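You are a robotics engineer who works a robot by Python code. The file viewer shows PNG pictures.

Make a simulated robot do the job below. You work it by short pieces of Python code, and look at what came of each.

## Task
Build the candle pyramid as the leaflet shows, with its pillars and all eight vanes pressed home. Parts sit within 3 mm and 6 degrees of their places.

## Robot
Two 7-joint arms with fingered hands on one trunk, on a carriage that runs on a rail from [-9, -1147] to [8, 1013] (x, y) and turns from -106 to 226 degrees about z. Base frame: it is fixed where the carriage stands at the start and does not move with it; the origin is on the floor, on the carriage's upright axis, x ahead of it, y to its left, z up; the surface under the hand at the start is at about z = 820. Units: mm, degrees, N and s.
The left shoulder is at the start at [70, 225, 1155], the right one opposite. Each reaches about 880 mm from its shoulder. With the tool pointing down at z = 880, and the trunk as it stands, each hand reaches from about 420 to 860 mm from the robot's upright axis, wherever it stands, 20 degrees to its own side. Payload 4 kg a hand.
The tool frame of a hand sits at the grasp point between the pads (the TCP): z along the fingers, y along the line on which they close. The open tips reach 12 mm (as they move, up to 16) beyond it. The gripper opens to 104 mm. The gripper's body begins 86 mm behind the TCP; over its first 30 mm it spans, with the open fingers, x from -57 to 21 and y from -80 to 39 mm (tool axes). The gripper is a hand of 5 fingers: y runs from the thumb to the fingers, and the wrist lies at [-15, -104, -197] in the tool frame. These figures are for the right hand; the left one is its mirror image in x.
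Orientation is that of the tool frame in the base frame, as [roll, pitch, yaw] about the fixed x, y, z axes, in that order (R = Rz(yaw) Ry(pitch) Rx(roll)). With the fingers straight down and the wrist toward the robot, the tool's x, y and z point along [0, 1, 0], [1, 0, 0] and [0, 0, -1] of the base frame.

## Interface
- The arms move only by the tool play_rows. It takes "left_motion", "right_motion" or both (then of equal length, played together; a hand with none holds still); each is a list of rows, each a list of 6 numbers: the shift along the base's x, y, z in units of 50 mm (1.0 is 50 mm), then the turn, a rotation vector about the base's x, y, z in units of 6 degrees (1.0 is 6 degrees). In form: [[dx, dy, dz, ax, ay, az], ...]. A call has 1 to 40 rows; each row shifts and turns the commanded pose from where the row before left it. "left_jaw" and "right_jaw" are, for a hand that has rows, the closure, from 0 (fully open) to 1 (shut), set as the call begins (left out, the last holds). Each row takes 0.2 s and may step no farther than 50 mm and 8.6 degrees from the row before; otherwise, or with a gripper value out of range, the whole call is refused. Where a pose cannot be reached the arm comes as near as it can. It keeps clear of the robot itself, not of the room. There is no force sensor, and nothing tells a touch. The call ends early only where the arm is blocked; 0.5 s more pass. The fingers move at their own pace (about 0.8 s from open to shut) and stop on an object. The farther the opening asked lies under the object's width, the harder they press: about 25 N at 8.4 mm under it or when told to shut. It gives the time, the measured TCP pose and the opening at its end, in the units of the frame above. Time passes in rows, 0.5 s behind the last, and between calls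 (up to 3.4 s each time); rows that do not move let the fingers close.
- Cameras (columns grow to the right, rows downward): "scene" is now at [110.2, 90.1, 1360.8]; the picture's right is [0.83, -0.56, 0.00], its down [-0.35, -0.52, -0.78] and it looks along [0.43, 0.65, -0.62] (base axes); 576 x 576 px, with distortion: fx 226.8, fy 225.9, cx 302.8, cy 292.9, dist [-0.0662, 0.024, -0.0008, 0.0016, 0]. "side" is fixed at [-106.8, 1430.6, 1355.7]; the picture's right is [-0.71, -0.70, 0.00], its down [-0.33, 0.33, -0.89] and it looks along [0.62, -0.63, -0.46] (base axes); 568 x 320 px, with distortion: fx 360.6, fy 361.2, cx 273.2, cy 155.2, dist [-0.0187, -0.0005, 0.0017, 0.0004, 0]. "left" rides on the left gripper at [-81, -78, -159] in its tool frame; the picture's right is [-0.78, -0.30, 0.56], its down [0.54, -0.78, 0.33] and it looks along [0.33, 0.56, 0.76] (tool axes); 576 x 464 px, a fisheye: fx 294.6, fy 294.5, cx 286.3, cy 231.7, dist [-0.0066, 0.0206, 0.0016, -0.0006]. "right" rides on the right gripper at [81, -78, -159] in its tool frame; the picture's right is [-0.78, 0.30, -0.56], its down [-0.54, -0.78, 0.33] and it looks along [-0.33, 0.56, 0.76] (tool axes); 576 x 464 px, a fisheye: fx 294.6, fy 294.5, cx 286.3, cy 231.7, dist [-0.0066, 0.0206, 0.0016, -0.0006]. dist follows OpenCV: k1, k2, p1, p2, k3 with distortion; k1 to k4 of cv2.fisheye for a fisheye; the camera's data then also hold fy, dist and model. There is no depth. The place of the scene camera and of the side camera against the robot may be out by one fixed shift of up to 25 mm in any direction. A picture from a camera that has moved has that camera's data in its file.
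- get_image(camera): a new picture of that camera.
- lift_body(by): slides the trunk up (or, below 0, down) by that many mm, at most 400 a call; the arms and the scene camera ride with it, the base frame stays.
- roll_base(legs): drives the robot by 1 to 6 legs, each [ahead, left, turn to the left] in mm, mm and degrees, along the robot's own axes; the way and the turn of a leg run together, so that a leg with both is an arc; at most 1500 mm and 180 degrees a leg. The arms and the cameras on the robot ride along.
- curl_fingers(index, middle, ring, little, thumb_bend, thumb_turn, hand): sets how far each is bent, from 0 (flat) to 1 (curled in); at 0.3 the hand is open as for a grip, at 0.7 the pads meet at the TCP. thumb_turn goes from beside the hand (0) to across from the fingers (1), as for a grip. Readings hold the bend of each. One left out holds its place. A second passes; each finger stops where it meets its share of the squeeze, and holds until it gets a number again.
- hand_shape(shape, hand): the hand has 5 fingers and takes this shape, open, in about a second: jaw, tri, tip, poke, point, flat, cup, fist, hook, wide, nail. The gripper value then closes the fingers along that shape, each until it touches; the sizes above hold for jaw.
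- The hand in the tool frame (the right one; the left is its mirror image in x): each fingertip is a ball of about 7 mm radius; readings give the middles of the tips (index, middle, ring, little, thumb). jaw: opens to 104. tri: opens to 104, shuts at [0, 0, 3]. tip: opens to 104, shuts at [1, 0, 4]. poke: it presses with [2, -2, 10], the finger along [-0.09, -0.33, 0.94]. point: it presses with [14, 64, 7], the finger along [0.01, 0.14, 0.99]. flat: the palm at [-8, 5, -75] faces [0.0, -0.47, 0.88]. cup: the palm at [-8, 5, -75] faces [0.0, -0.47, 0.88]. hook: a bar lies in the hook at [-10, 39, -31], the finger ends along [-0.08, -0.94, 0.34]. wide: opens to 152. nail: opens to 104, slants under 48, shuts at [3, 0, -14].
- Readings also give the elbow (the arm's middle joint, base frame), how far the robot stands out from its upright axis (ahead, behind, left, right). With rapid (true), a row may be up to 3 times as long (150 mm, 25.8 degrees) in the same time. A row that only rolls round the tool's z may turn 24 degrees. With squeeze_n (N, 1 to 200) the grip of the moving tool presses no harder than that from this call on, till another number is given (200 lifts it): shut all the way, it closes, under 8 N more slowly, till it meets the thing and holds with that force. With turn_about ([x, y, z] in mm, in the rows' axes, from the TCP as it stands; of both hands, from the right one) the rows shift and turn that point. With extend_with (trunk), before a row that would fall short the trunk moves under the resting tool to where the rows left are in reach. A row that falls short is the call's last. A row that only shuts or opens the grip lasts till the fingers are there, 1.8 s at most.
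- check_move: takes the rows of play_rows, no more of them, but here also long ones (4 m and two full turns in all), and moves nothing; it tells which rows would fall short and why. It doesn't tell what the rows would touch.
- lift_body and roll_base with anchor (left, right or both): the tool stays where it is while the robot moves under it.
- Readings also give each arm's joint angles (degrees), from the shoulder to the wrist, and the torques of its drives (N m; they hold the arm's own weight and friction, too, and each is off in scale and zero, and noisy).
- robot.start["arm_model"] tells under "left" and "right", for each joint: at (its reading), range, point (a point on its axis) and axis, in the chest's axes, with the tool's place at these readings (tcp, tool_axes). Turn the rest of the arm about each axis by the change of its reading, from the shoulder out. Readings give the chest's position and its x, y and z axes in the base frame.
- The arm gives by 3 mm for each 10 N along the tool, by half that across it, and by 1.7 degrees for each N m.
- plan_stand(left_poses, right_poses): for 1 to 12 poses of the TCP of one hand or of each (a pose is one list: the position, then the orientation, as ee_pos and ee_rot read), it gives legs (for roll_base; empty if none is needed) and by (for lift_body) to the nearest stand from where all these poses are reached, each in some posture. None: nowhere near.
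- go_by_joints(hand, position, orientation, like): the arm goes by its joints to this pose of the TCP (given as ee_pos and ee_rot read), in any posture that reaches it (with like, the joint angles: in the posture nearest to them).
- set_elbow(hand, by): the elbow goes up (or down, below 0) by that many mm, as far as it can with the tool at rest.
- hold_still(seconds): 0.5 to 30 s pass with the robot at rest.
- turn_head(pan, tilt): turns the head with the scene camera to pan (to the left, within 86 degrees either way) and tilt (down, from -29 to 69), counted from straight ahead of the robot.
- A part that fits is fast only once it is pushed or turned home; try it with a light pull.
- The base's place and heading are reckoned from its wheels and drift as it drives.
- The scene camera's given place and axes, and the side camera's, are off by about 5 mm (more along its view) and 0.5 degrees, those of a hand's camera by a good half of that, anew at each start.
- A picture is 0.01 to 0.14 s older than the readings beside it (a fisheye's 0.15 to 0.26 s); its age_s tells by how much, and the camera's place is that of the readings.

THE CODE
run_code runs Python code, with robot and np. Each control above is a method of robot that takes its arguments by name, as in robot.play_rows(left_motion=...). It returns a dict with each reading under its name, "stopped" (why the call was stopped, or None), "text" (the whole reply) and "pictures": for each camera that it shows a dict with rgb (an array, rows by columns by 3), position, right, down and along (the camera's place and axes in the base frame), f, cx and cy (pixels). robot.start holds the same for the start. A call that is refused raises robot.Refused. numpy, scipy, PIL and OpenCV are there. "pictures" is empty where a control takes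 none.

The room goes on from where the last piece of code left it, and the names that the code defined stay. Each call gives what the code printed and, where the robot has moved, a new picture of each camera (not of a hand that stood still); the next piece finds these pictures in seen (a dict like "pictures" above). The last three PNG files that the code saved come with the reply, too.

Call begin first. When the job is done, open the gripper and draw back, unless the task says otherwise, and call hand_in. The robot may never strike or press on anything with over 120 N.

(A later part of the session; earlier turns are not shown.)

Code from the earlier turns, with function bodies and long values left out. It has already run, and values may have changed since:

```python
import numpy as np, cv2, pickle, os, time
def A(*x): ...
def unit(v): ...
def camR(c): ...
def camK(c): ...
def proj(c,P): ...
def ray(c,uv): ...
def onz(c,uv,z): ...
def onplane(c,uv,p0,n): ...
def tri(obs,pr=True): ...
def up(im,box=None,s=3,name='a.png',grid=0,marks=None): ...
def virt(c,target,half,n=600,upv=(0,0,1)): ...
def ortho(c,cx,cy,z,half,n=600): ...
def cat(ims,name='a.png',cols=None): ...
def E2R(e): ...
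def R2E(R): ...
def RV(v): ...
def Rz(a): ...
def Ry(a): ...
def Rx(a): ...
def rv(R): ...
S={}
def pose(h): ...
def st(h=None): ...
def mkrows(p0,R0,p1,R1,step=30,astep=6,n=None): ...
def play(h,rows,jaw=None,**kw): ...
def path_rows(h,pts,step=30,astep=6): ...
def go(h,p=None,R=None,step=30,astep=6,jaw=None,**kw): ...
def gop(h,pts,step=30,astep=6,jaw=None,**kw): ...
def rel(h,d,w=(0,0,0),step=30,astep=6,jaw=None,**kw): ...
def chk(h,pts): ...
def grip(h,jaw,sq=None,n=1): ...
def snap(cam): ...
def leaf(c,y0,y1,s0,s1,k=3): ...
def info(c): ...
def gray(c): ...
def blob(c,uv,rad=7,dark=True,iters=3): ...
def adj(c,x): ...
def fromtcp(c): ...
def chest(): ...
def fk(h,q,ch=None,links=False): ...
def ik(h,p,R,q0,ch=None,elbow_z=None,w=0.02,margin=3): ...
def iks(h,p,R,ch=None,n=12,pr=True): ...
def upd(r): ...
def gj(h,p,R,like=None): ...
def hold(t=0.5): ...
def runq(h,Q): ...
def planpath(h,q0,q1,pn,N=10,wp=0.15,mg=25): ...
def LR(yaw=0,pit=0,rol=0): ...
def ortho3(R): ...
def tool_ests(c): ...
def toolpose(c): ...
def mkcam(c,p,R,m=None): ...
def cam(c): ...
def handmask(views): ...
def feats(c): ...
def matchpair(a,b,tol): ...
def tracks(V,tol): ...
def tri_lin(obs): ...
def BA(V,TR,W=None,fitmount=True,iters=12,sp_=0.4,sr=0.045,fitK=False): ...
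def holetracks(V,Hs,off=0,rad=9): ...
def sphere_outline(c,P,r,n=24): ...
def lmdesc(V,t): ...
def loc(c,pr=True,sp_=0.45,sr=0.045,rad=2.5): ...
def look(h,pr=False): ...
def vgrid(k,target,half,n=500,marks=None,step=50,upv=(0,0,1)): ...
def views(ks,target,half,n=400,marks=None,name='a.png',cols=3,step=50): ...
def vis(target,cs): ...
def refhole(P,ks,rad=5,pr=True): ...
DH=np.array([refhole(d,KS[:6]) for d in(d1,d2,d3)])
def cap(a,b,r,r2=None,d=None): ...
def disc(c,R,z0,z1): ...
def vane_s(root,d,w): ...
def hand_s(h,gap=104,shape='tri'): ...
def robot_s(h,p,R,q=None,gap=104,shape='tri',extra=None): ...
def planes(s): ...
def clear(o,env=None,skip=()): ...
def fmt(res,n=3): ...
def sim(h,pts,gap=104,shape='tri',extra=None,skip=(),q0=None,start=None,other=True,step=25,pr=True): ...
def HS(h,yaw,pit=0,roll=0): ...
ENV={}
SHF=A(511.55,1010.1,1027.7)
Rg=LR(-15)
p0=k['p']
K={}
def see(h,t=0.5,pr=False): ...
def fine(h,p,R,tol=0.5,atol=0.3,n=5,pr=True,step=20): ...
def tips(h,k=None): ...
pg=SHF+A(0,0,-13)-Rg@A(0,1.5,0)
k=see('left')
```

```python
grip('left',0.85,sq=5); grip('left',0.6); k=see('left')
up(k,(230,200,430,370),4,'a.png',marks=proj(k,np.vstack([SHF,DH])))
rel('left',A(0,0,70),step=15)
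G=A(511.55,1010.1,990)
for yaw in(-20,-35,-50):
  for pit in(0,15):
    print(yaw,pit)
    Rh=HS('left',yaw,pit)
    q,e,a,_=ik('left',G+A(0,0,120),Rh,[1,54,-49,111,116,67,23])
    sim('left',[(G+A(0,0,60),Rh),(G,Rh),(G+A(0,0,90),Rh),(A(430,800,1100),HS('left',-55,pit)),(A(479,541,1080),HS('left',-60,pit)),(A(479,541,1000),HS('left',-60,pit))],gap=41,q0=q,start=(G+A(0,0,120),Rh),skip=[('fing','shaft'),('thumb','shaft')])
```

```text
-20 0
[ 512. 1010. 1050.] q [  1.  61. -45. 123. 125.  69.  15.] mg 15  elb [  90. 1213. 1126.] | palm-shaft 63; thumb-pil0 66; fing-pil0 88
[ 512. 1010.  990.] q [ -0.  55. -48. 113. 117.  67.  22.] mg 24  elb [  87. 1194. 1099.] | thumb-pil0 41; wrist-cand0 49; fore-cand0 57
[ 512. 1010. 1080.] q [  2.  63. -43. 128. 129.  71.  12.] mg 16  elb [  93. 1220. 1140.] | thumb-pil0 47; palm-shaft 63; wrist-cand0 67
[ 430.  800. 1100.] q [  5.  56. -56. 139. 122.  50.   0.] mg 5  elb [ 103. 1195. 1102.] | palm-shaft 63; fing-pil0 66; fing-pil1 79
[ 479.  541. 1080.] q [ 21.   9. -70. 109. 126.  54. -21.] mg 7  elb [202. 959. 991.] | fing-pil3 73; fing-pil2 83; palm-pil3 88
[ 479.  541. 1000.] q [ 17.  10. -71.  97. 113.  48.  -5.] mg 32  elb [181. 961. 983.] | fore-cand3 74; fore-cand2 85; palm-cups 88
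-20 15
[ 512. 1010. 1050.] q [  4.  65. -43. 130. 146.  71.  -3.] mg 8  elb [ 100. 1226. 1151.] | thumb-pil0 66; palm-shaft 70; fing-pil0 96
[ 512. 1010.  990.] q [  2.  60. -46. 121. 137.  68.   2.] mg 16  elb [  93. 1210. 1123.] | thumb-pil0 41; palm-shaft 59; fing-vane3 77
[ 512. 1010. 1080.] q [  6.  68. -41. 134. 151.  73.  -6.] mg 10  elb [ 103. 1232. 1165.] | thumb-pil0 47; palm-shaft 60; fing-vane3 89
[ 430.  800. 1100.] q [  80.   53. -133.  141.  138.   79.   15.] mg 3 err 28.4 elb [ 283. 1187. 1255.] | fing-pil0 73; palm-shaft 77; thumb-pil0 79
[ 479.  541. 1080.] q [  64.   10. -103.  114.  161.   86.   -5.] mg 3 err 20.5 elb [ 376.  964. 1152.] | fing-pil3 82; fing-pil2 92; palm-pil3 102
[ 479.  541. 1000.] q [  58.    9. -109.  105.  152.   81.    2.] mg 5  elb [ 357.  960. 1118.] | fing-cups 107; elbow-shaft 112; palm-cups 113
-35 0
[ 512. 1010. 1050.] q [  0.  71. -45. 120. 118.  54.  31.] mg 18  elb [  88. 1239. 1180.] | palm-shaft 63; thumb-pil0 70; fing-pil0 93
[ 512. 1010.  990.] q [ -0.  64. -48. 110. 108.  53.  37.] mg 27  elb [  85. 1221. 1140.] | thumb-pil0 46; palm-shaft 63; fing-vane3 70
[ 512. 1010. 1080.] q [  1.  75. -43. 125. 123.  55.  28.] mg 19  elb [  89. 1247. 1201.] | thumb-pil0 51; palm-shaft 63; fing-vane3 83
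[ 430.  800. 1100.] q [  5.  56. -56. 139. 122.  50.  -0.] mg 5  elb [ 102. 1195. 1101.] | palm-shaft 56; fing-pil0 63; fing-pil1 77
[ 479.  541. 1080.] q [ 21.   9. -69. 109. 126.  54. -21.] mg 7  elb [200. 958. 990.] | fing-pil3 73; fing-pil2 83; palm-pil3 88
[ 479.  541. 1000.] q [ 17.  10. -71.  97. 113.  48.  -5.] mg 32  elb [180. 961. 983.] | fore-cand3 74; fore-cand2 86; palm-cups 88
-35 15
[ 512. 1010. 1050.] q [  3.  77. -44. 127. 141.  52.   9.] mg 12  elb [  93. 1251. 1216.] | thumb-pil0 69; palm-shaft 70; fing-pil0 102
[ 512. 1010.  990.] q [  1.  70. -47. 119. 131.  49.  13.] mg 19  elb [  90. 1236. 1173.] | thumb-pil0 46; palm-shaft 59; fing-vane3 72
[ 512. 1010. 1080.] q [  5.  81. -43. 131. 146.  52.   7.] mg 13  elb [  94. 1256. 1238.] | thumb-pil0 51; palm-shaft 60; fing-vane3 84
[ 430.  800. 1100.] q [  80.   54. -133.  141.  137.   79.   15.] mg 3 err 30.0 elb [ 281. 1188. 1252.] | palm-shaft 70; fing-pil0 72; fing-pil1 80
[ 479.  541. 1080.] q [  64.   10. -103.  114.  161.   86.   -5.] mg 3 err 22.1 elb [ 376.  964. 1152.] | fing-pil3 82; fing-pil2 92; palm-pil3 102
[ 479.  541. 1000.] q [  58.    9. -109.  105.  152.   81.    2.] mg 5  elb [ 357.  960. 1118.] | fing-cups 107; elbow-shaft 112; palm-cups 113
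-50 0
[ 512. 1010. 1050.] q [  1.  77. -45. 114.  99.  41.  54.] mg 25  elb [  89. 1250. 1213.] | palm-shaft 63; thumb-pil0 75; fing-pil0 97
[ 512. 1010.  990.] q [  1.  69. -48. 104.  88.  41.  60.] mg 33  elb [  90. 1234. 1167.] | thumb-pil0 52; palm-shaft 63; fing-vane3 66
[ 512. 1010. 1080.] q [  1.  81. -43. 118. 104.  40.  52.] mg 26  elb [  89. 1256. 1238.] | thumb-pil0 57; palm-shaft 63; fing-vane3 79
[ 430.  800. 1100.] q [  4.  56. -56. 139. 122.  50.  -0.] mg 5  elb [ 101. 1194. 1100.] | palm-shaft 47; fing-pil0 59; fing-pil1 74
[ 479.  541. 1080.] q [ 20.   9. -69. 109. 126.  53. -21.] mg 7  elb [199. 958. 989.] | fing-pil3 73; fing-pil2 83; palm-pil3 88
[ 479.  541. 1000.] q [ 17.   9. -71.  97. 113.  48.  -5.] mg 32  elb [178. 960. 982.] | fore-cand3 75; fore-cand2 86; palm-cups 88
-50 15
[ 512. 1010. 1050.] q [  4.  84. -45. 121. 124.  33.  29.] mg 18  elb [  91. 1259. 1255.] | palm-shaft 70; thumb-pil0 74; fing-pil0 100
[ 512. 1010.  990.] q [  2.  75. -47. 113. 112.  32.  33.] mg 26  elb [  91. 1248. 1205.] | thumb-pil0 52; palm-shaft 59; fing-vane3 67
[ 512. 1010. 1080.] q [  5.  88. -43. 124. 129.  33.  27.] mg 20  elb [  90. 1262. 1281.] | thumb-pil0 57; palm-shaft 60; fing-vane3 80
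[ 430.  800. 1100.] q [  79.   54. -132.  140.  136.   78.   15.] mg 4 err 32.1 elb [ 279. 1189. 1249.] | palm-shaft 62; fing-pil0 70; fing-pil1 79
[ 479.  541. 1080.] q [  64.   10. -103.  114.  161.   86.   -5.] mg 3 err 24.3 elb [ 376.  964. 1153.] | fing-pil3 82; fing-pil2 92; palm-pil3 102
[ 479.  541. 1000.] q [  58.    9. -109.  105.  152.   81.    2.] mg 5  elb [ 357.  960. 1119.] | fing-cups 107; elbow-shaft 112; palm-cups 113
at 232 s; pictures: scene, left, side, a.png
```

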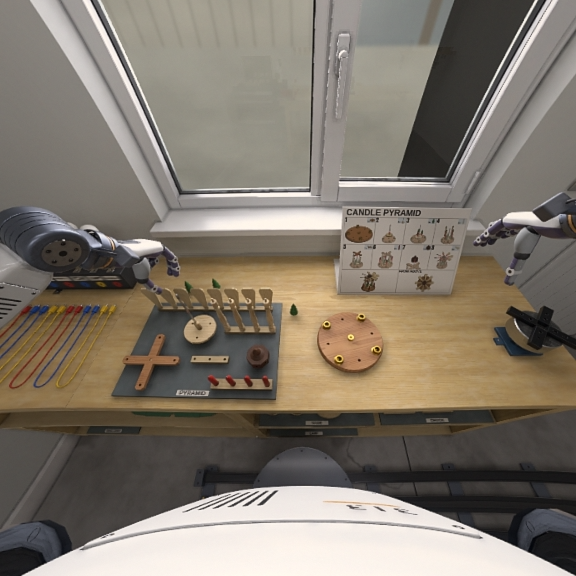

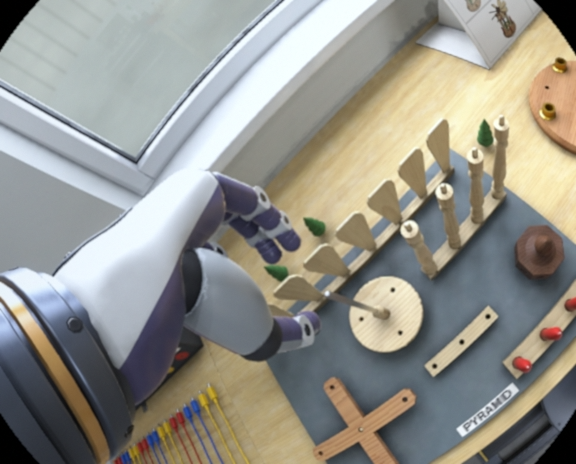

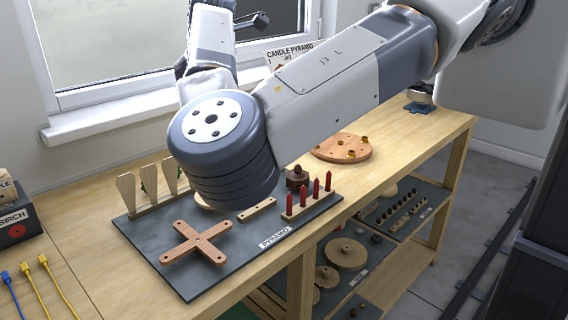

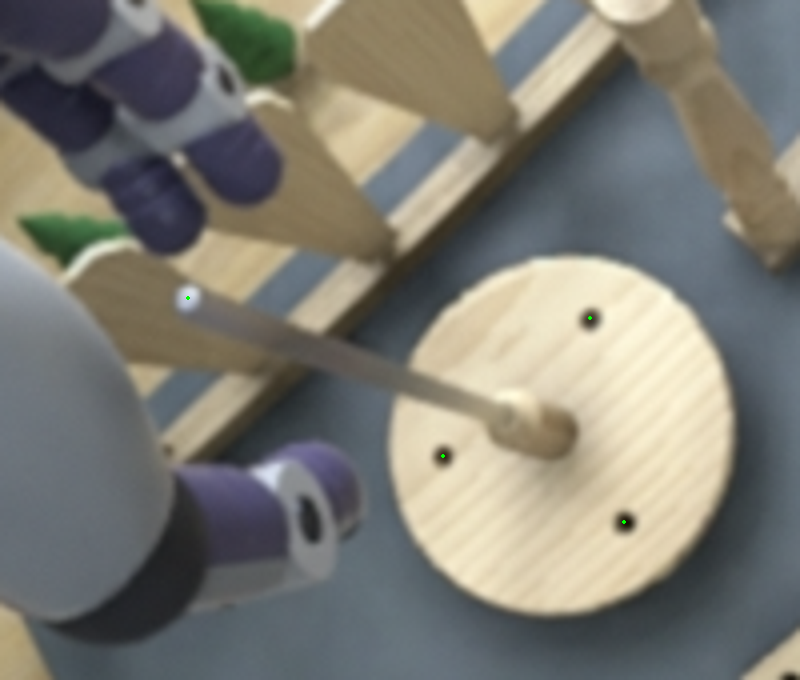

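```python
st('left')
Rh=HS('left',-40)
sim('left',[(A(511,1040,1140),None),(A(511,1040,1140),Rh),(G+A(0,0,60),Rh),(G,Rh)],gap=41,skip=[('fing','shaft'),('thumb','shaft')])
chk('left',[(A(511,1040,1140),None),(A(511,1040,1140),Rh),(G+A(0,0,60),Rh),(G,Rh),(G+A(0,0,95),Rh),(A(440,900,1090),HS('left',-60)),(A(440,750,1090),HS('left',-70)),(A(479,541,1080),HS('left',-60)),(A(479,541,1000),HS('left',-60))])
```

```text
left [509.4, 1011.1, 1083.3] [179.8, -0.1, 75.2] gap 41.7 q [28.4, 63.8, -20.5, 120.5, 60.1, -75.8, 23.0] elb [165.1, 1226.3, 1176.7]
[ 511. 1040. 1140.] q [ 34.  67. -17. 118.  69. -80.  19.] mg 24  elb [ 166. 1234. 1202.] | fing-pil0 118; thumb-pil0 135; palm-shaft 140
[ 511. 1040. 1140.] q [-14.  15.  26. 128.  51. -33.  66.] mg 16  elb [  12. 1021.  984.] | palm-shaft 111; wrist-shaft 155; thumb-pil0 156
[ 512. 1010. 1050.] q [-21.  16.  15. 118.  58. -14.  54.] mg 18  elb [ -22. 1021.  993.] | palm-shaft 63; thumb-pil0 71; fing-pil0 94
[ 512. 1010.  990.] q [-23.  29.   2. 109.  66.   7.  52.] mg 29  elb [ -22. 1087. 1022.] | thumb-pil0 48; palm-shaft 63; fing-vane3 68
left hand would fall short: row 12 (row 12: the arm would meet the robot's body; short by 101.0 mm and 4.0 degrees; another posture of the arm reaches the last pose; with extend_with the robot looks for a place from which the rows are in reach)
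left fingertips at the last pose, as now bent (base frame): [[506.0, 551.0, 1010.0], [506.0, 551.0, 993.0], [446.0, 585.0, 976.0], [442.0, 590.0, 964.0], [456.0, 523.0, 1001.0]]
at 232 s; pictures: scene, side
```

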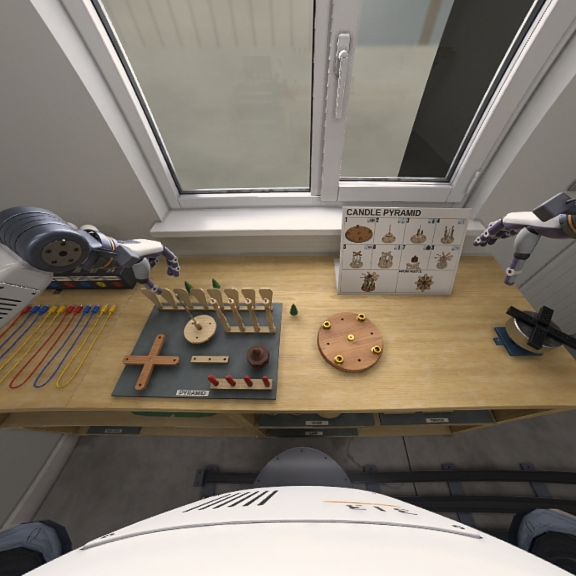

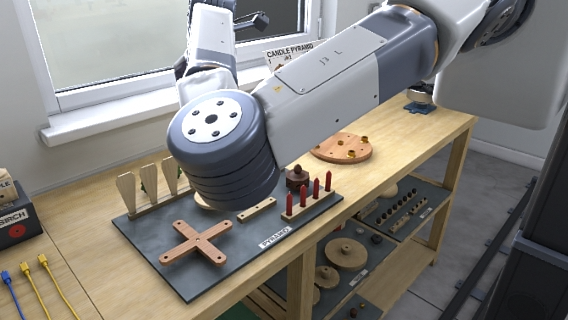

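```python
gop('left',[(A(511,1040,1140),None),(A(511,1040,1140),Rh)],astep=7); st('left')
upd(robot.set_elbow(hand='left',by=max(0,1210-S['left_elbow'][2]))); st('left')
chk('left',[(G+A(0,0,60),Rh),(G,Rh),(G+A(0,0,95),Rh),(A(440,900,1090),HS('left',-60)),(A(440,750,1090),HS('left',-70)),(A(479,541,1080),HS('left',-60)),(A(479,541,1000),HS('left',-60))])
```

```text
left [511.9, 1038.8, 1142.3] [50.6, 89.7, 10.6] gap 41.7 q [-13.1, 13.3, 26.8, 127.8, 51.7, -33.9, 63.3] elb [18.8, 1011.4, 981.1]
NOTE: left hand out of reach, approached as far as the arm can : row 1
left [512.0, 1039.0, 1141.8] [108.9, 89.7, 68.9] gap 41.7 q [-28.7, 51.9, 11.9, 127.7, -28.0, -19.7, 168.0] elb [-10.6, 1192.6, 1115.6]
every row is in reach
left fingertips at the last pose, as now bent (base frame): [[505.0, 552.0, 1008.0], [505.0, 552.0, 991.0], [445.0, 585.0, 974.0], [441.0, 591.0, 962.0], [455.0, 524.0, 999.0]]
at 238 s; pictures: scene, left, side
```

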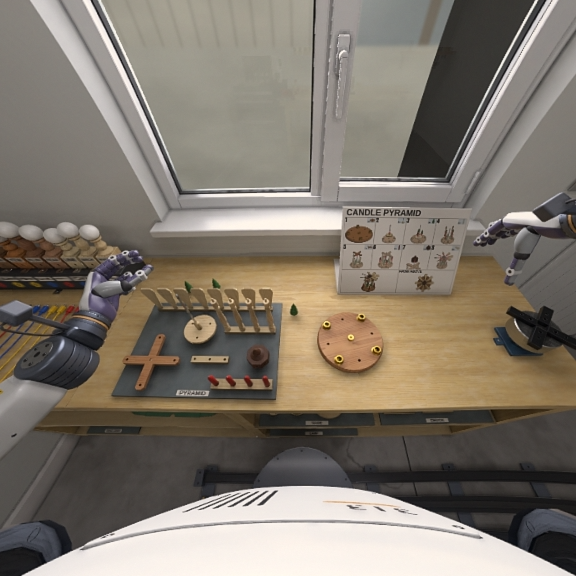

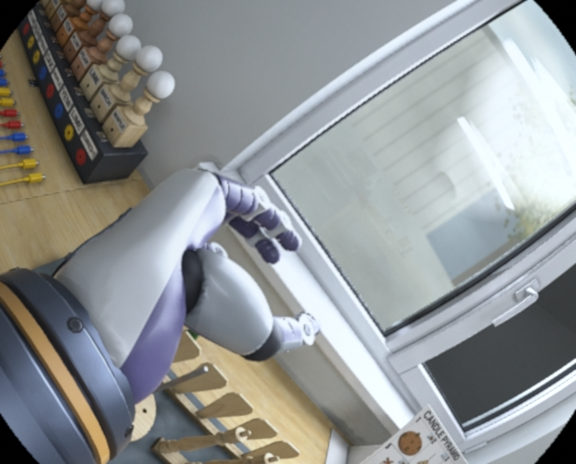

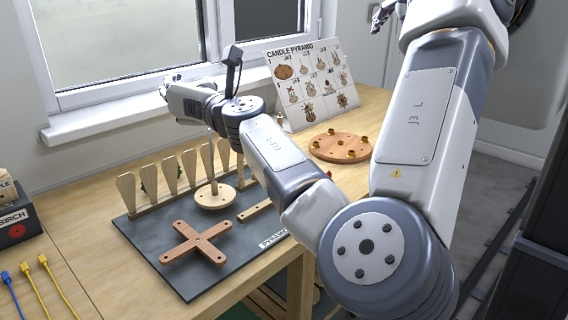

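```python
go('left',A(540,1080,1200),Rh)
q,e,a,L=ik('left',A(540,1080,1200),Rh,[0,78,-40,125,125,45,25]); print(q,L[3])
q0=A(S['left_joint angles'])
for t in np.linspace(0,1,5): print(np.round(fk('left',q0+t*(q-q0))[0]))
runq('left',[q]); st('left')
chk('left',[(G+A(0,0,100),Rh),(G,Rh),(G+A(0,0,95),Rh),(A(440,900,1090),HS('left',-60)),(A(440,750,1090),HS('left',-70)),(A(479,541,1080),HS('left',-60)),(A(479,541,1000),HS('left',-60))])
```

```text
[  2.47 101.1  -34.51 124.67 128.31  43.43  51.39] [  87.5  1258.54 1359.63]
[ 540. 1078. 1198.]
[ 520.  964. 1189.]
[ 500.  928. 1207.]
[ 516.  967. 1218.]
[ 540. 1080. 1200.]
[  2. 101. -35. 125. 128.  43.  51.] [3.3, 100.7, -35.1, 124.7, 128.7, 43.4, 50.6]
left [540.3, 1080.1, 1200.5] [65.9, 89.9, 26.1] gap 41.7 q [3.3, 100.7, -35.1, 124.7, 128.7, 43.4, 50.6] elb [88.5, 1258.6, 1357.1]
every row is in reach
left fingertips at the last pose, as now bent (base frame): [[505.0, 551.0, 1008.0], [505.0, 551.0, 991.0], [445.0, 585.0, 975.0], [441.0, 591.0, 963.0], [455.0, 524.0, 1000.0]]
at 243 s; pictures: scene, left, side
```

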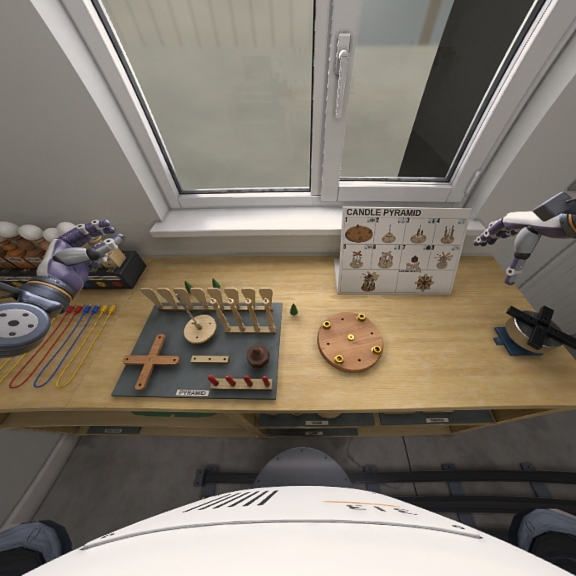

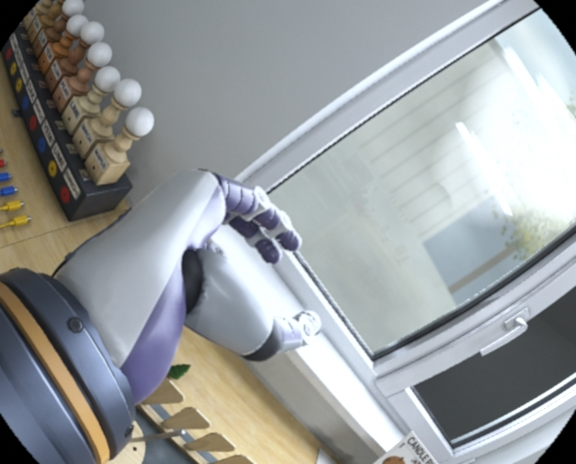

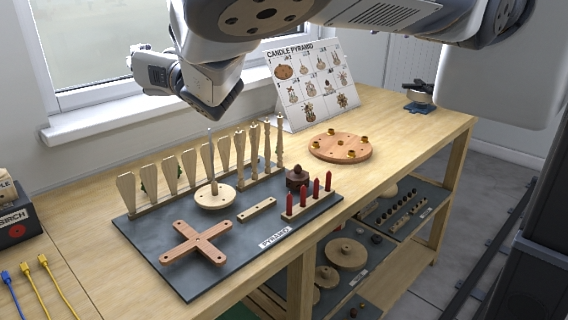

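```python
G=A(511.55,1010.1,988)+Rh@A(0,0,0)
sim('left',[(G+A(0,0,100),Rh),(G,Rh)],gap=41)
go('left',G+A(0,0,100),Rh); st('left')
go('left',G+A(0,0,55),Rh,step=15); k=see('left',pr=True); print(k['p'])
go('left',G,Rh,step=12)
k=fine('left',G,Rh); st('left'); print(tips('left'))
up(k,(180,180,400,400),4,'a.png',marks=proj(k,[SHF,SHF-A(0,0,20),SHF-A(0,0,40),SHF-A(0,0,60)]))
```

```text
[ 512. 1010. 1088.] q [ -3.  77. -39. 124. 119.  49.  34.] mg 18  elb [  84. 1252. 1218.] | fing-shaft 26; thumb-shaft 58; palm-shaft 66
[ 512. 1010.  988.] q [ -3.  64. -44. 108. 102.  46.  43.] mg 23  elb [  78. 1223. 1143.] | thumb-shaft 17; fing-shaft 17; thumb-pil0 47
left [512.1, 1008.5, 1087.3] [-5.4, 89.8, -45.5] gap 41.7 q [-2.3, 77.5, -39.7, 123.8, 118.6, 48.8, 34.4] elb [83.4, 1251.8, 1217.7]
loc 99 left 32 med 0.45 [-0.21 -0.1   0.13 -0.01 -0.01 -0.03]
[ 511.47 1011.19 1044.69]
fine left 5 at [ 511.09 1010.6   987.76] err [ 0.46 -0.5   0.24] [-0.07  0.27 -0.28]
left [510.9, 1010.6, 987.8] [54.2, 89.8, 14.5] gap 41.7 q [-3.5, 64.0, -43.7, 108.1, 101.5, 46.9, 42.9] elb [79.8, 1222.8, 1140.8]
[[ 532.13 1029.87  997.18]
 [ 532.05 1029.38  979.38]
 [ 464.75 1040.78  962.88]
 [ 458.06 1043.93  950.75]
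 [ 494.94  986.45  987.75]]
at 253 s; pictures: scene, left, side, a.png
```

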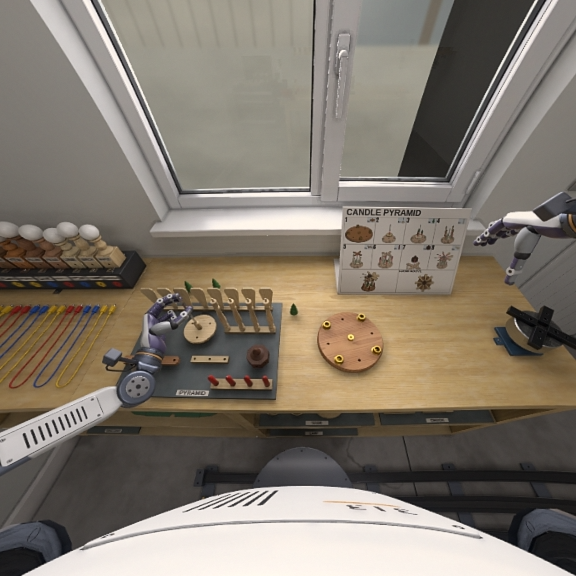

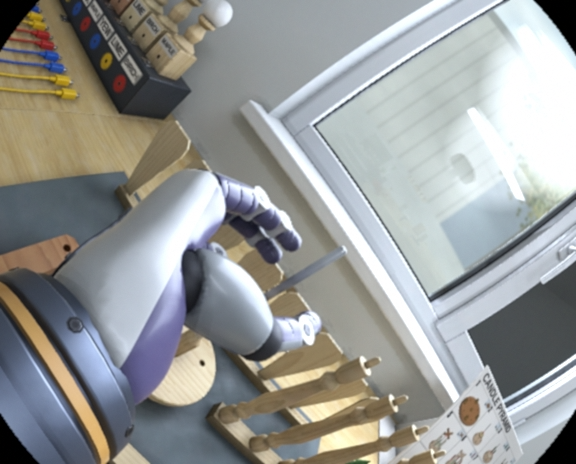

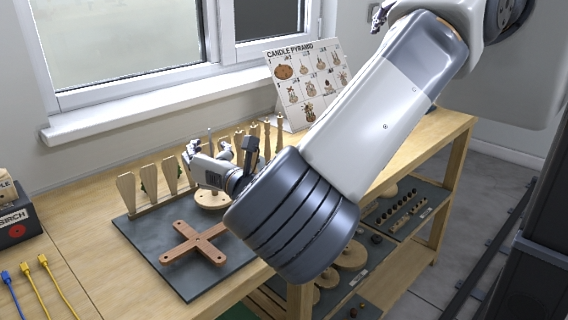

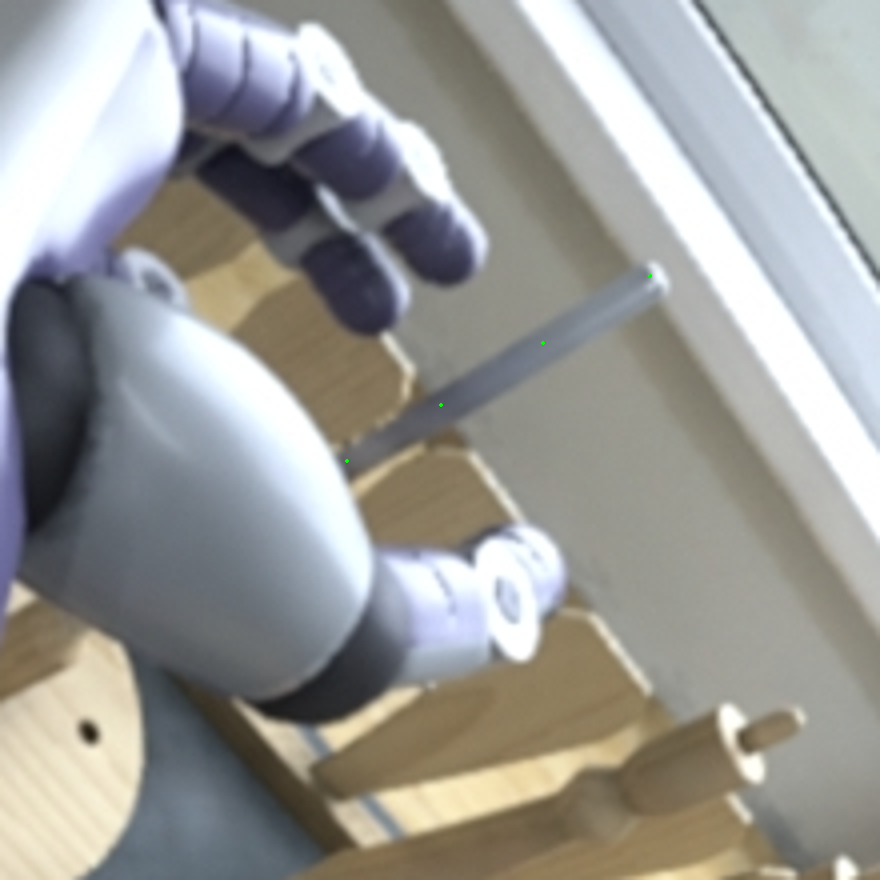

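```python
grip('left',0.85,sq=6); grip('left',1.0,sq=6); hold(0.5); print(S['left_finger_gap'],S['left_fingertips'])
grip('left',1.0,sq=12); k0=see('left'); print(S['left_finger_gap'],S['left_fingertips'],k0['p'])
rel('left',A(0,0,8),step=2); k1=see('left'); print(S['left_finger_gap'],k1['p'])
T0=lambda P:(P-k0['p'])@k0['R']
def carry(P,ka,kb): return (A(P)-ka['p'])@ka['R']@kb['R'].T+kb['p']
cat([up(k0,(130,200,400,430),2.3,None,marks=proj(k0,np.vstack([SHF,DH]))),up(k1,(130,200,400,430),2.3,None,marks=proj(k1,carry(np.vstack([SHF,DH]),k0,k1)))])
```

```text
0.3 [[-9.0, 2.4, 2.9], [8.4, 1.8, 2.0], [25.3, -7.0, -61.7], [36.2, -7.4, -68.0], [0.3, -6.9, 3.5]]
0.3 [[-9.0, 2.4, 2.9], [9.0, 0.1, 2.0], [25.0, -4.3, -64.9], [37.0, -4.4, -70.0], [0.3, -6.9, 3.5]] [ 512.06 1010.69  988.08]
0.3 [ 512.65 1010.68  994.8 ]
at 259 s; pictures: scene, left, side, a.png
```

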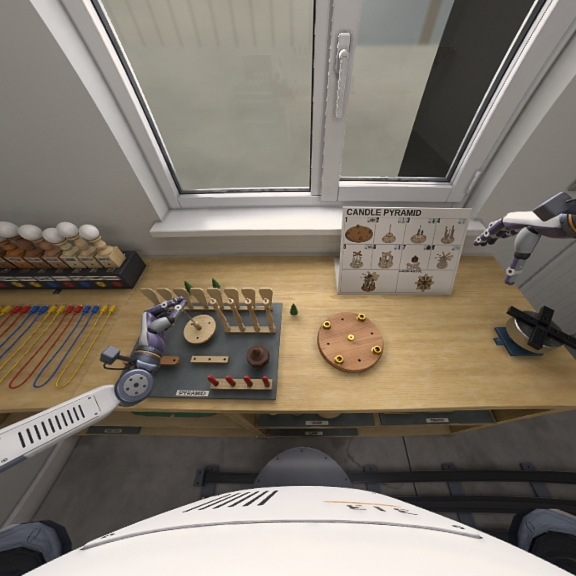

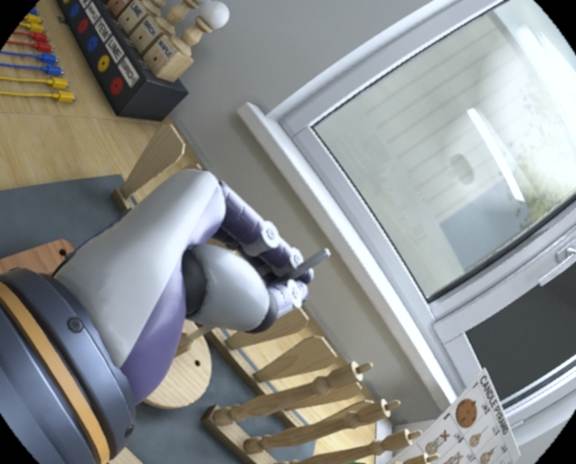

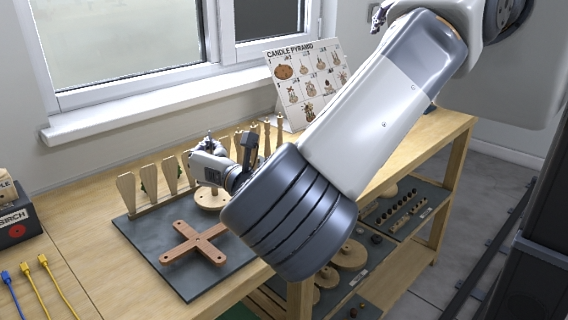

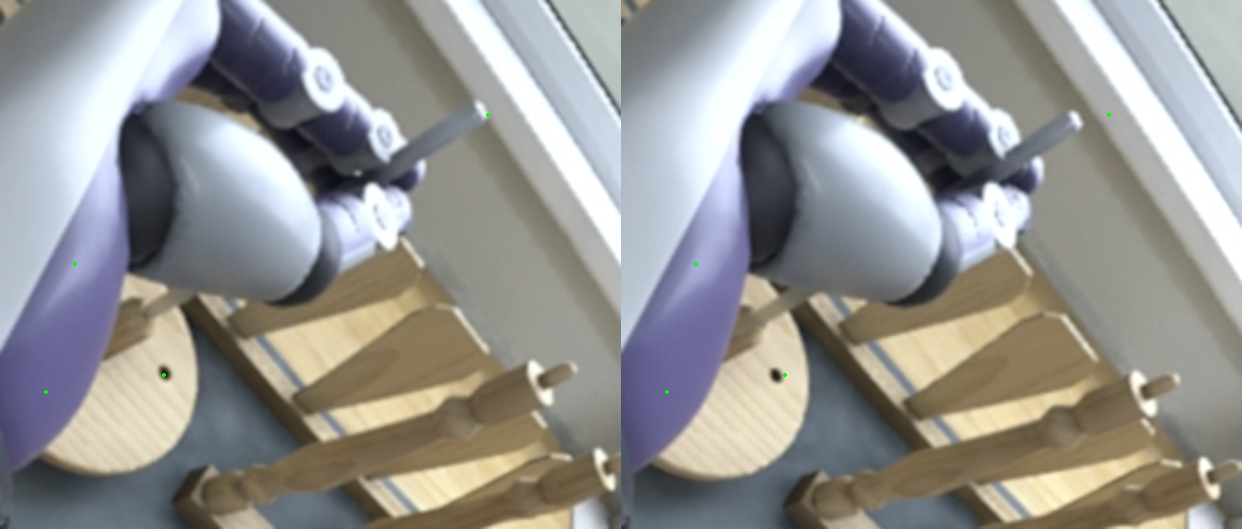

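```python
grip('left',0.8,sq=6)
G=A(511.55,1010.1,988)-Rh@A(0,-0.5,3.8)
k=fine('left',G,Rh,tol=0.4); ims=[]
def rodmarks(k): return proj(k,[SHF,SHF-A(0,0,20),SHF-A(0,0,140),DH[2]])
for j in(0.88,0.93,0.965):
    grip('left',j,sq=6); k=see('left'); print(j,S['left_finger_gap'],S['left_fingertips'],k['R'].T@(SHF-A(0,0,40)-k['p']))
    ims.append(up(k,(240,220,370,330),4.5,None,marks=rodmarks(k)))
cat(ims,'a.png',2)
```

```text
fine left 5 at [ 508.72 1012.49  986.85] err [0.24 0.43 1.15] [0.18 0.07 0.  ]
0.88 12.9 [[-7.9, 13.6, 4.0], [9.9, 12.7, 3.5], [24.6, -7.6, -56.5], [36.9, -8.2, -62.9], [0.5, -13.7, 2.4]] [-0.84  0.01  3.74]
0.93 8.1 [[-9.1, 11.3, 3.7], [8.9, 11.3, 4.3], [25.1, -6.7, -55.1], [35.6, -7.9, -61.9], [0.0, -10.7, 3.2]] [-0.84  0.04  3.92]
0.965 6.9 [[-8.4, 9.5, 3.6], [8.0, 9.4, 3.2], [25.4, -5.7, -63.5], [35.7, -7.8, -68.6], [0.1, -7.3, 1.6]] [-0.92 -0.02  3.85]
at 270 s; pictures: scene, left, side, a.png
```

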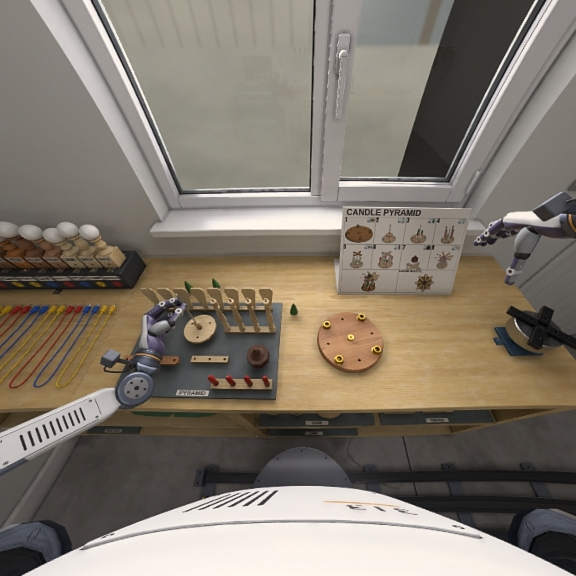

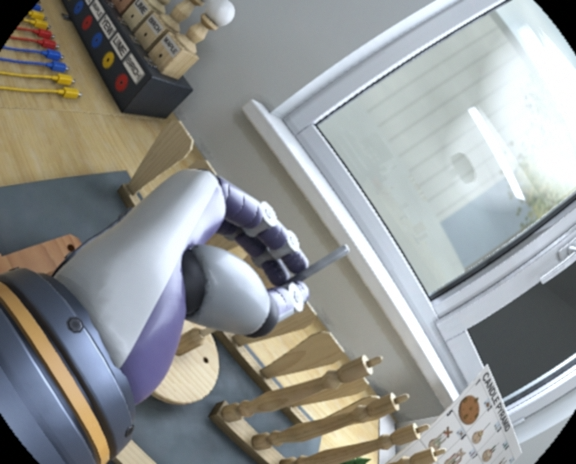

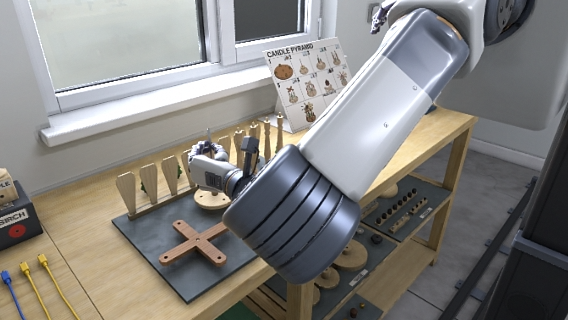

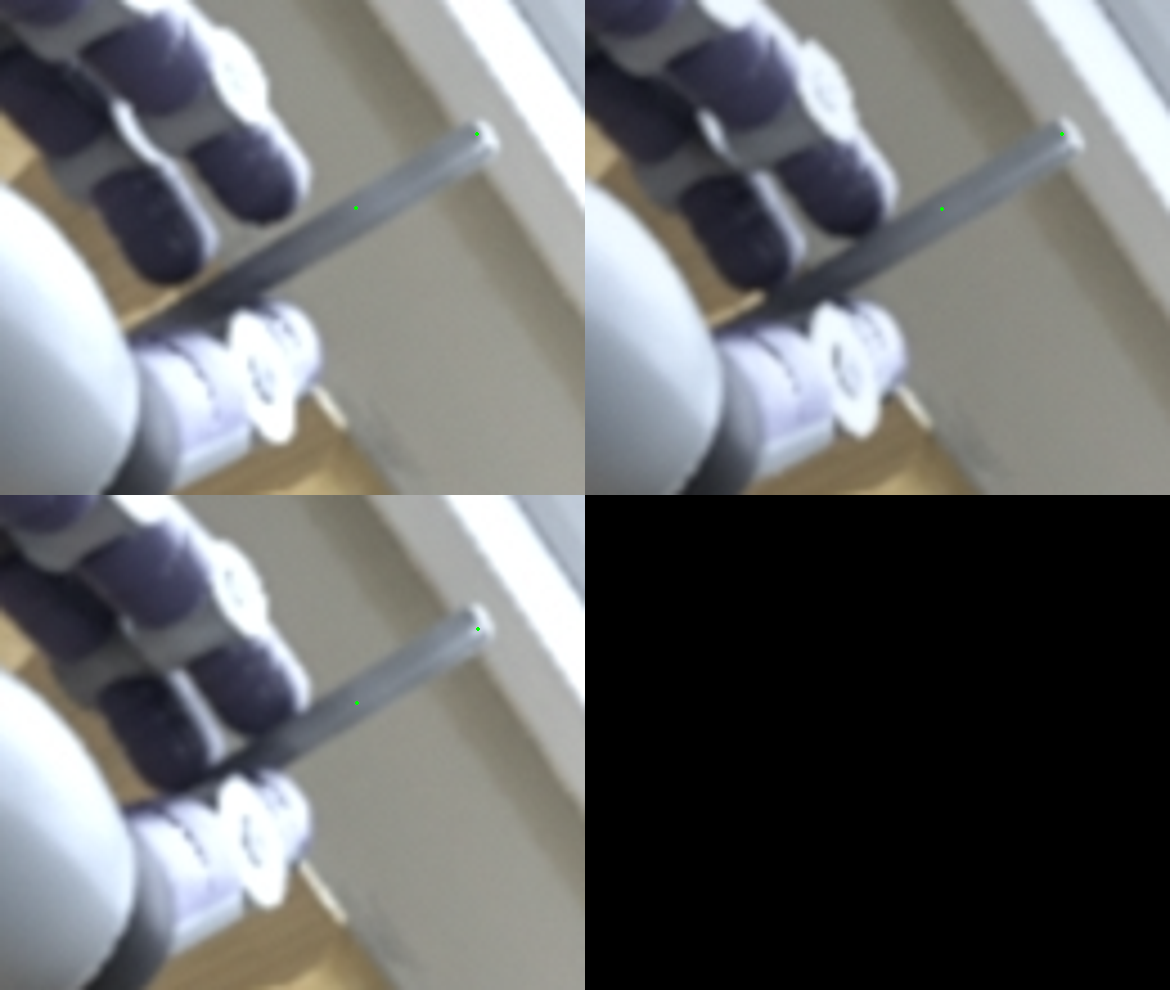

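```python
k0=see('left',1); print(S['left_finger_gap'],S['left_fingertips'])
rel('left',A(0,0,8),step=2); k1=see('left'); print(S['left_finger_gap'],S['left_fingertips'],k1['p']-k0['p'])
cat([up(k0,(130,200,400,430),2.3,None,marks=proj(k0,np.vstack([SHF,DH]))),up(k1,(130,200,400,430),2.3,None,marks=proj(k1,carry(np.vstack([SHF,DH]),k0,k1)))])
```

```text
7.7 [[-8.4, 9.5, 3.6], [8.0, 9.4, 3.2], [26.1, -4.6, -64.6], [37.1, -4.4, -71.1], [0.1, -7.3, 1.6]]
7.5 [[-8.4, 9.5, 3.6], [8.9, 9.0, 2.3], [26.1, -4.6, -64.6], [37.1, -4.4, -71.1], [0.1, -7.3, 1.6]] [ 0.09 -0.22  8.16]
at 273 s; pictures: scene, left, side, a.png
```

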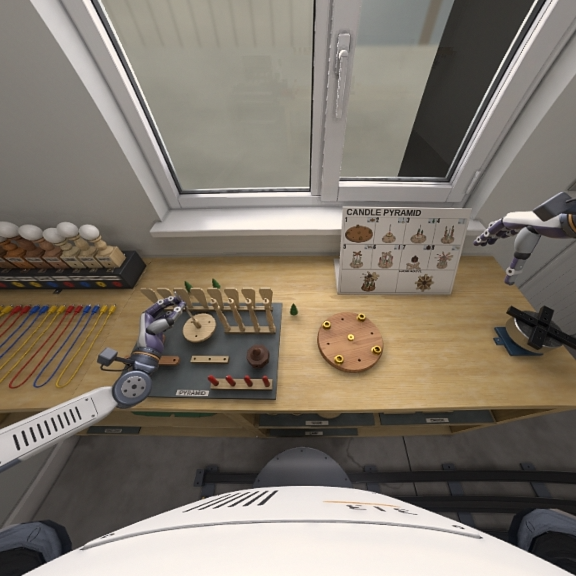

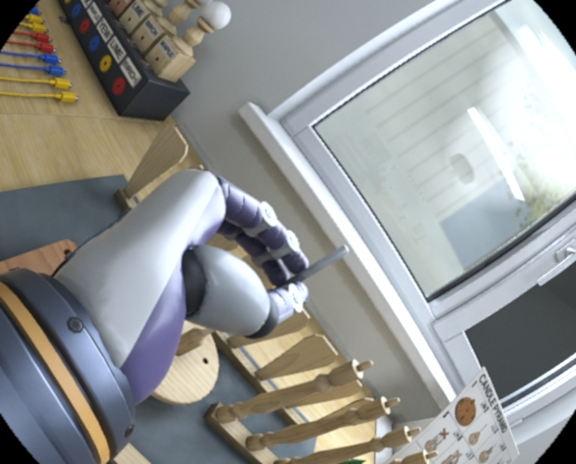

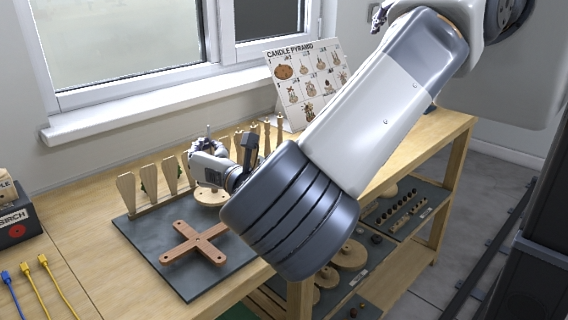

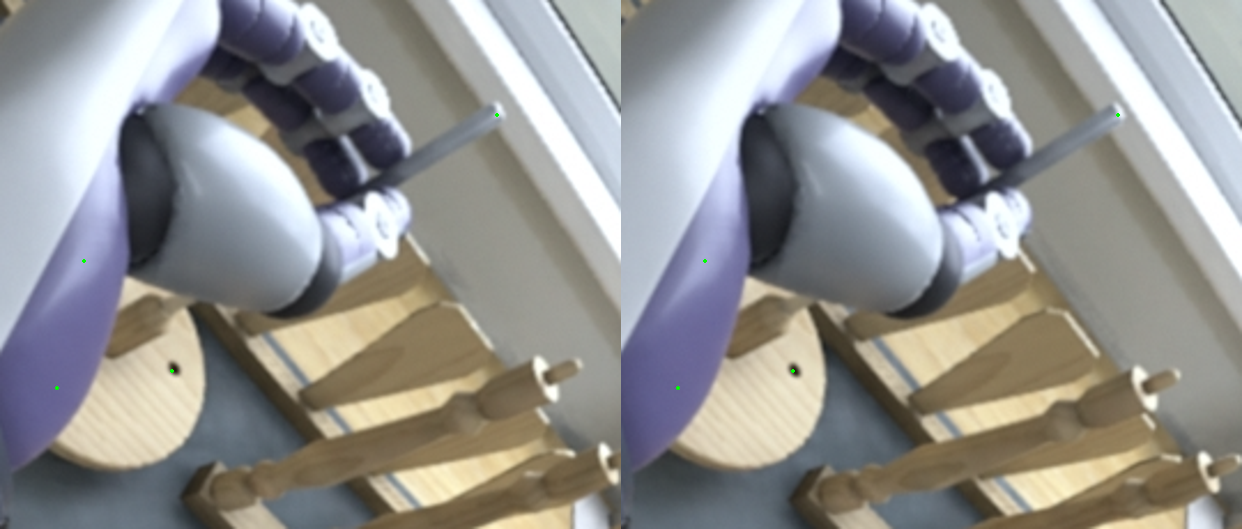

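```python
rel('left',A(0,0,22),step=3); k1=see('left',1.5); print(S['left_finger_gap'],S['left_fingertips'],k1['p']-k0['p'])
cs=snap('side')
cat([up(k1,(130,200,400,430),2.3,None,marks=proj(k1,carry(np.vstack([SHF,DH]),k0,k1))),up(cs,(170,100,270,220),4.5,None)])
```

```text
5.9 [[-8.6, 8.9, 4.0], [8.9, 9.0, 2.3], [26.1, -4.6, -64.6], [37.1, -4.4, -71.1], [0.1, -7.3, 1.6]] [ 0.62 -0.35 30.51]
at 276 s; pictures: scene, left, side, a.png
```

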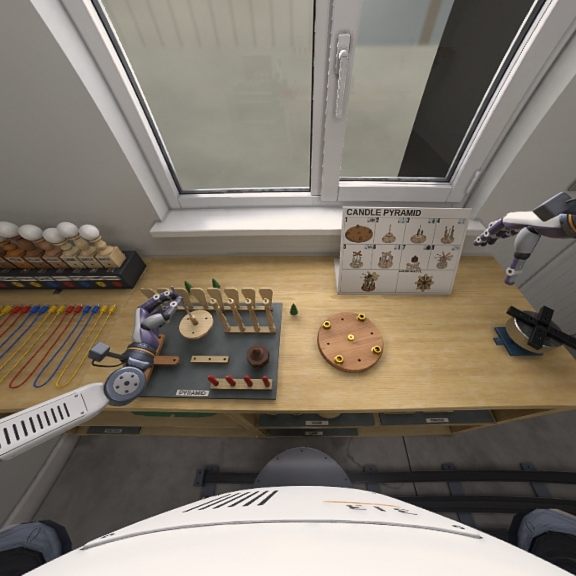

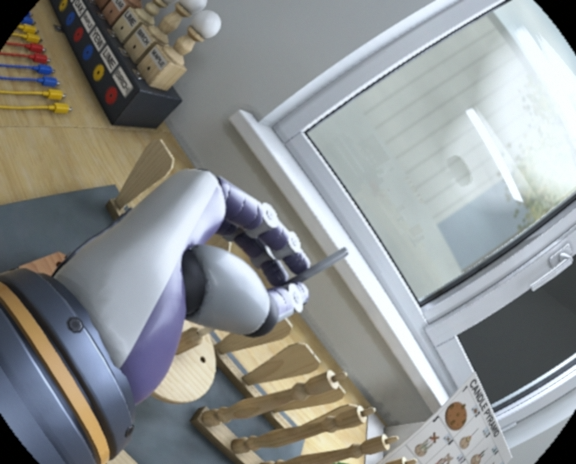

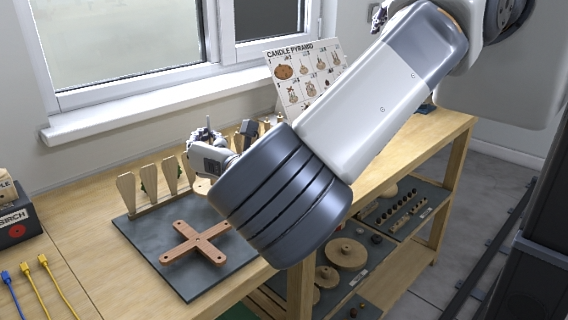

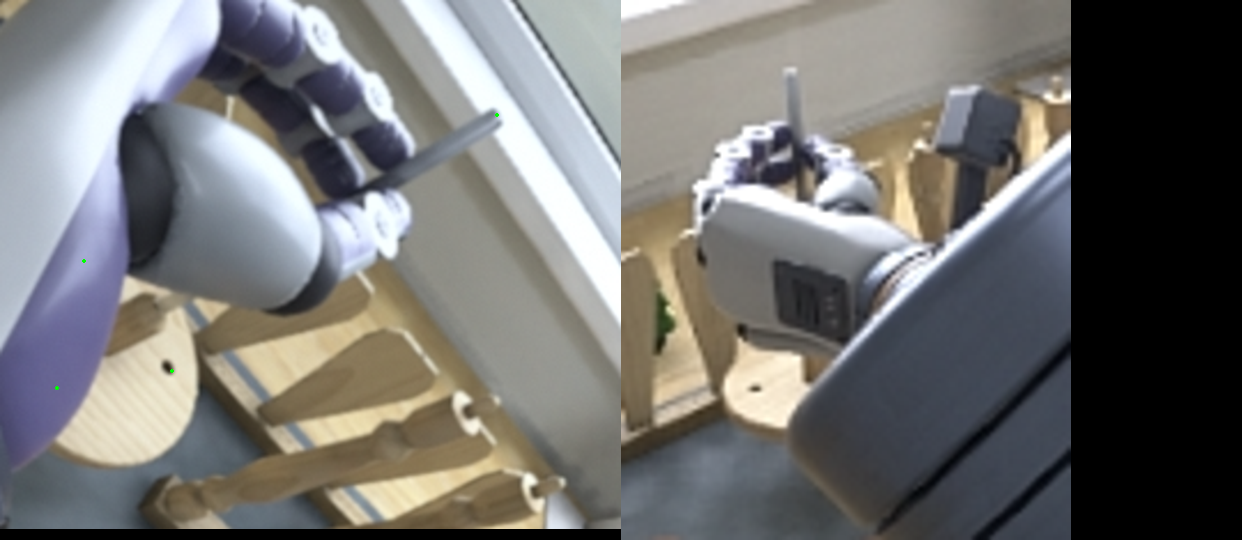

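```python
def smooth(h,pts,v=15,av=3,acc=3,jaw=None,**kw):
    """polyline with eased speed; v mm/row, av deg/row"""
    p,R=pose(h); rows=[]; legs=[]
    for q,Q in pts:
        q=p if q is None else A(q); Q=R if Q is None else Q; w=rv(Q@R.T)
        legs.append((q-p,w,max(np.linalg.norm(q-p),np.linalg.norm(w)*v/av,1e-6))); p,R=q,Q
    cum=np.r_[0,np.cumsum([l[2] for l in legs])]; Ltot=cum[-1]
    def at(s):
        d=np.zeros(3); R=np.eye(3)
        for (dp,w,L),c in zip(legs,cum):
            t=np.clip((s-c)/L,0,1); d=d+dp*t; R=RV(w*t)@R
        return d,R
    ss=[0.]; u=0
    while ss[-1]<Ltot-1e-6:
        rem=Ltot-ss[-1]; u=min(v,u+acc,max(acc*0.7,np.sqrt(2*acc*rem)-acc/2)); ss.append(min(Ltot,ss[-1]+u))
    for a,b in zip(ss[:-1],ss[1:]):
        d0,R0=at(a); d1,R1=at(b); rows.append(list(map(float,np.r_[(d1-d0)/50,rv(R1@R0.T)/6])))
    r=None
    for i in range(0,len(rows),40):
        r=play(h,rows[i:i+40],jaw,**kw)
        if r.get('stopped') or any('out of reach' in k for k in r): print('ABORT'); break
    return r
def totool(s,k): return np.c_[(s[:,:3]-k['p'])@k['R'],s[:,3]]
held=totool(ENV.pop('shaft'),k0)
path=[(A(505,1012,1095),Rh),(A(440,960,1100),HS('left',-55)),(A(435,760,1100),HS('left',-70)),(A(465,620,1090),HS('left',-62)),(A(476,545,1050),HS('left',-60))]
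sim('left',path,gap=7,extra=held); chk('left',path)
```

```text
[ 505. 1012. 1095.] q [ -3.  80. -40. 126. 119.  50.  35.] mg 18  elb [  85. 1256. 1233.] | held-pil0 27; held-vane3 40; held-vane4 44
[ 440.  960. 1100.] q [ -9.  88. -43. 131. 102.  49.  49.] mg 13  elb [  85. 1262. 1280.] | held-pil0 13; held-pil1 49; held-vane3 61
[ 435.  760. 1100.] q [ 10.  55. -54. 134. 127.  32.   1.] mg 9  elb [ 121. 1193. 1103.] | held-pil0 16; held-pil1 17; held-pil2 18
[ 465.  620. 1090.] q [ 19.  24. -66. 122. 131.  51. -21.] mg 11  elb [ 183. 1043. 1005.] | held-pil3 30; held-pil2 63; fing-pil3 70
[ 476.  545. 1050.] q [ 18.  10. -69. 106. 121.  51. -16.] mg 26  elb [185. 963. 985.] | held-plate 50; held-cups 60; held-table 70
every row is in reach
left fingertips at the last pose, as now bent (base frame): [[485.0, 546.0, 1059.0], [485.0, 546.0, 1041.0], [439.0, 599.0, 1024.0], [436.0, 604.0, 1013.0], [470.0, 539.0, 1050.0]]
at 276 s; pictures: scene, side
```

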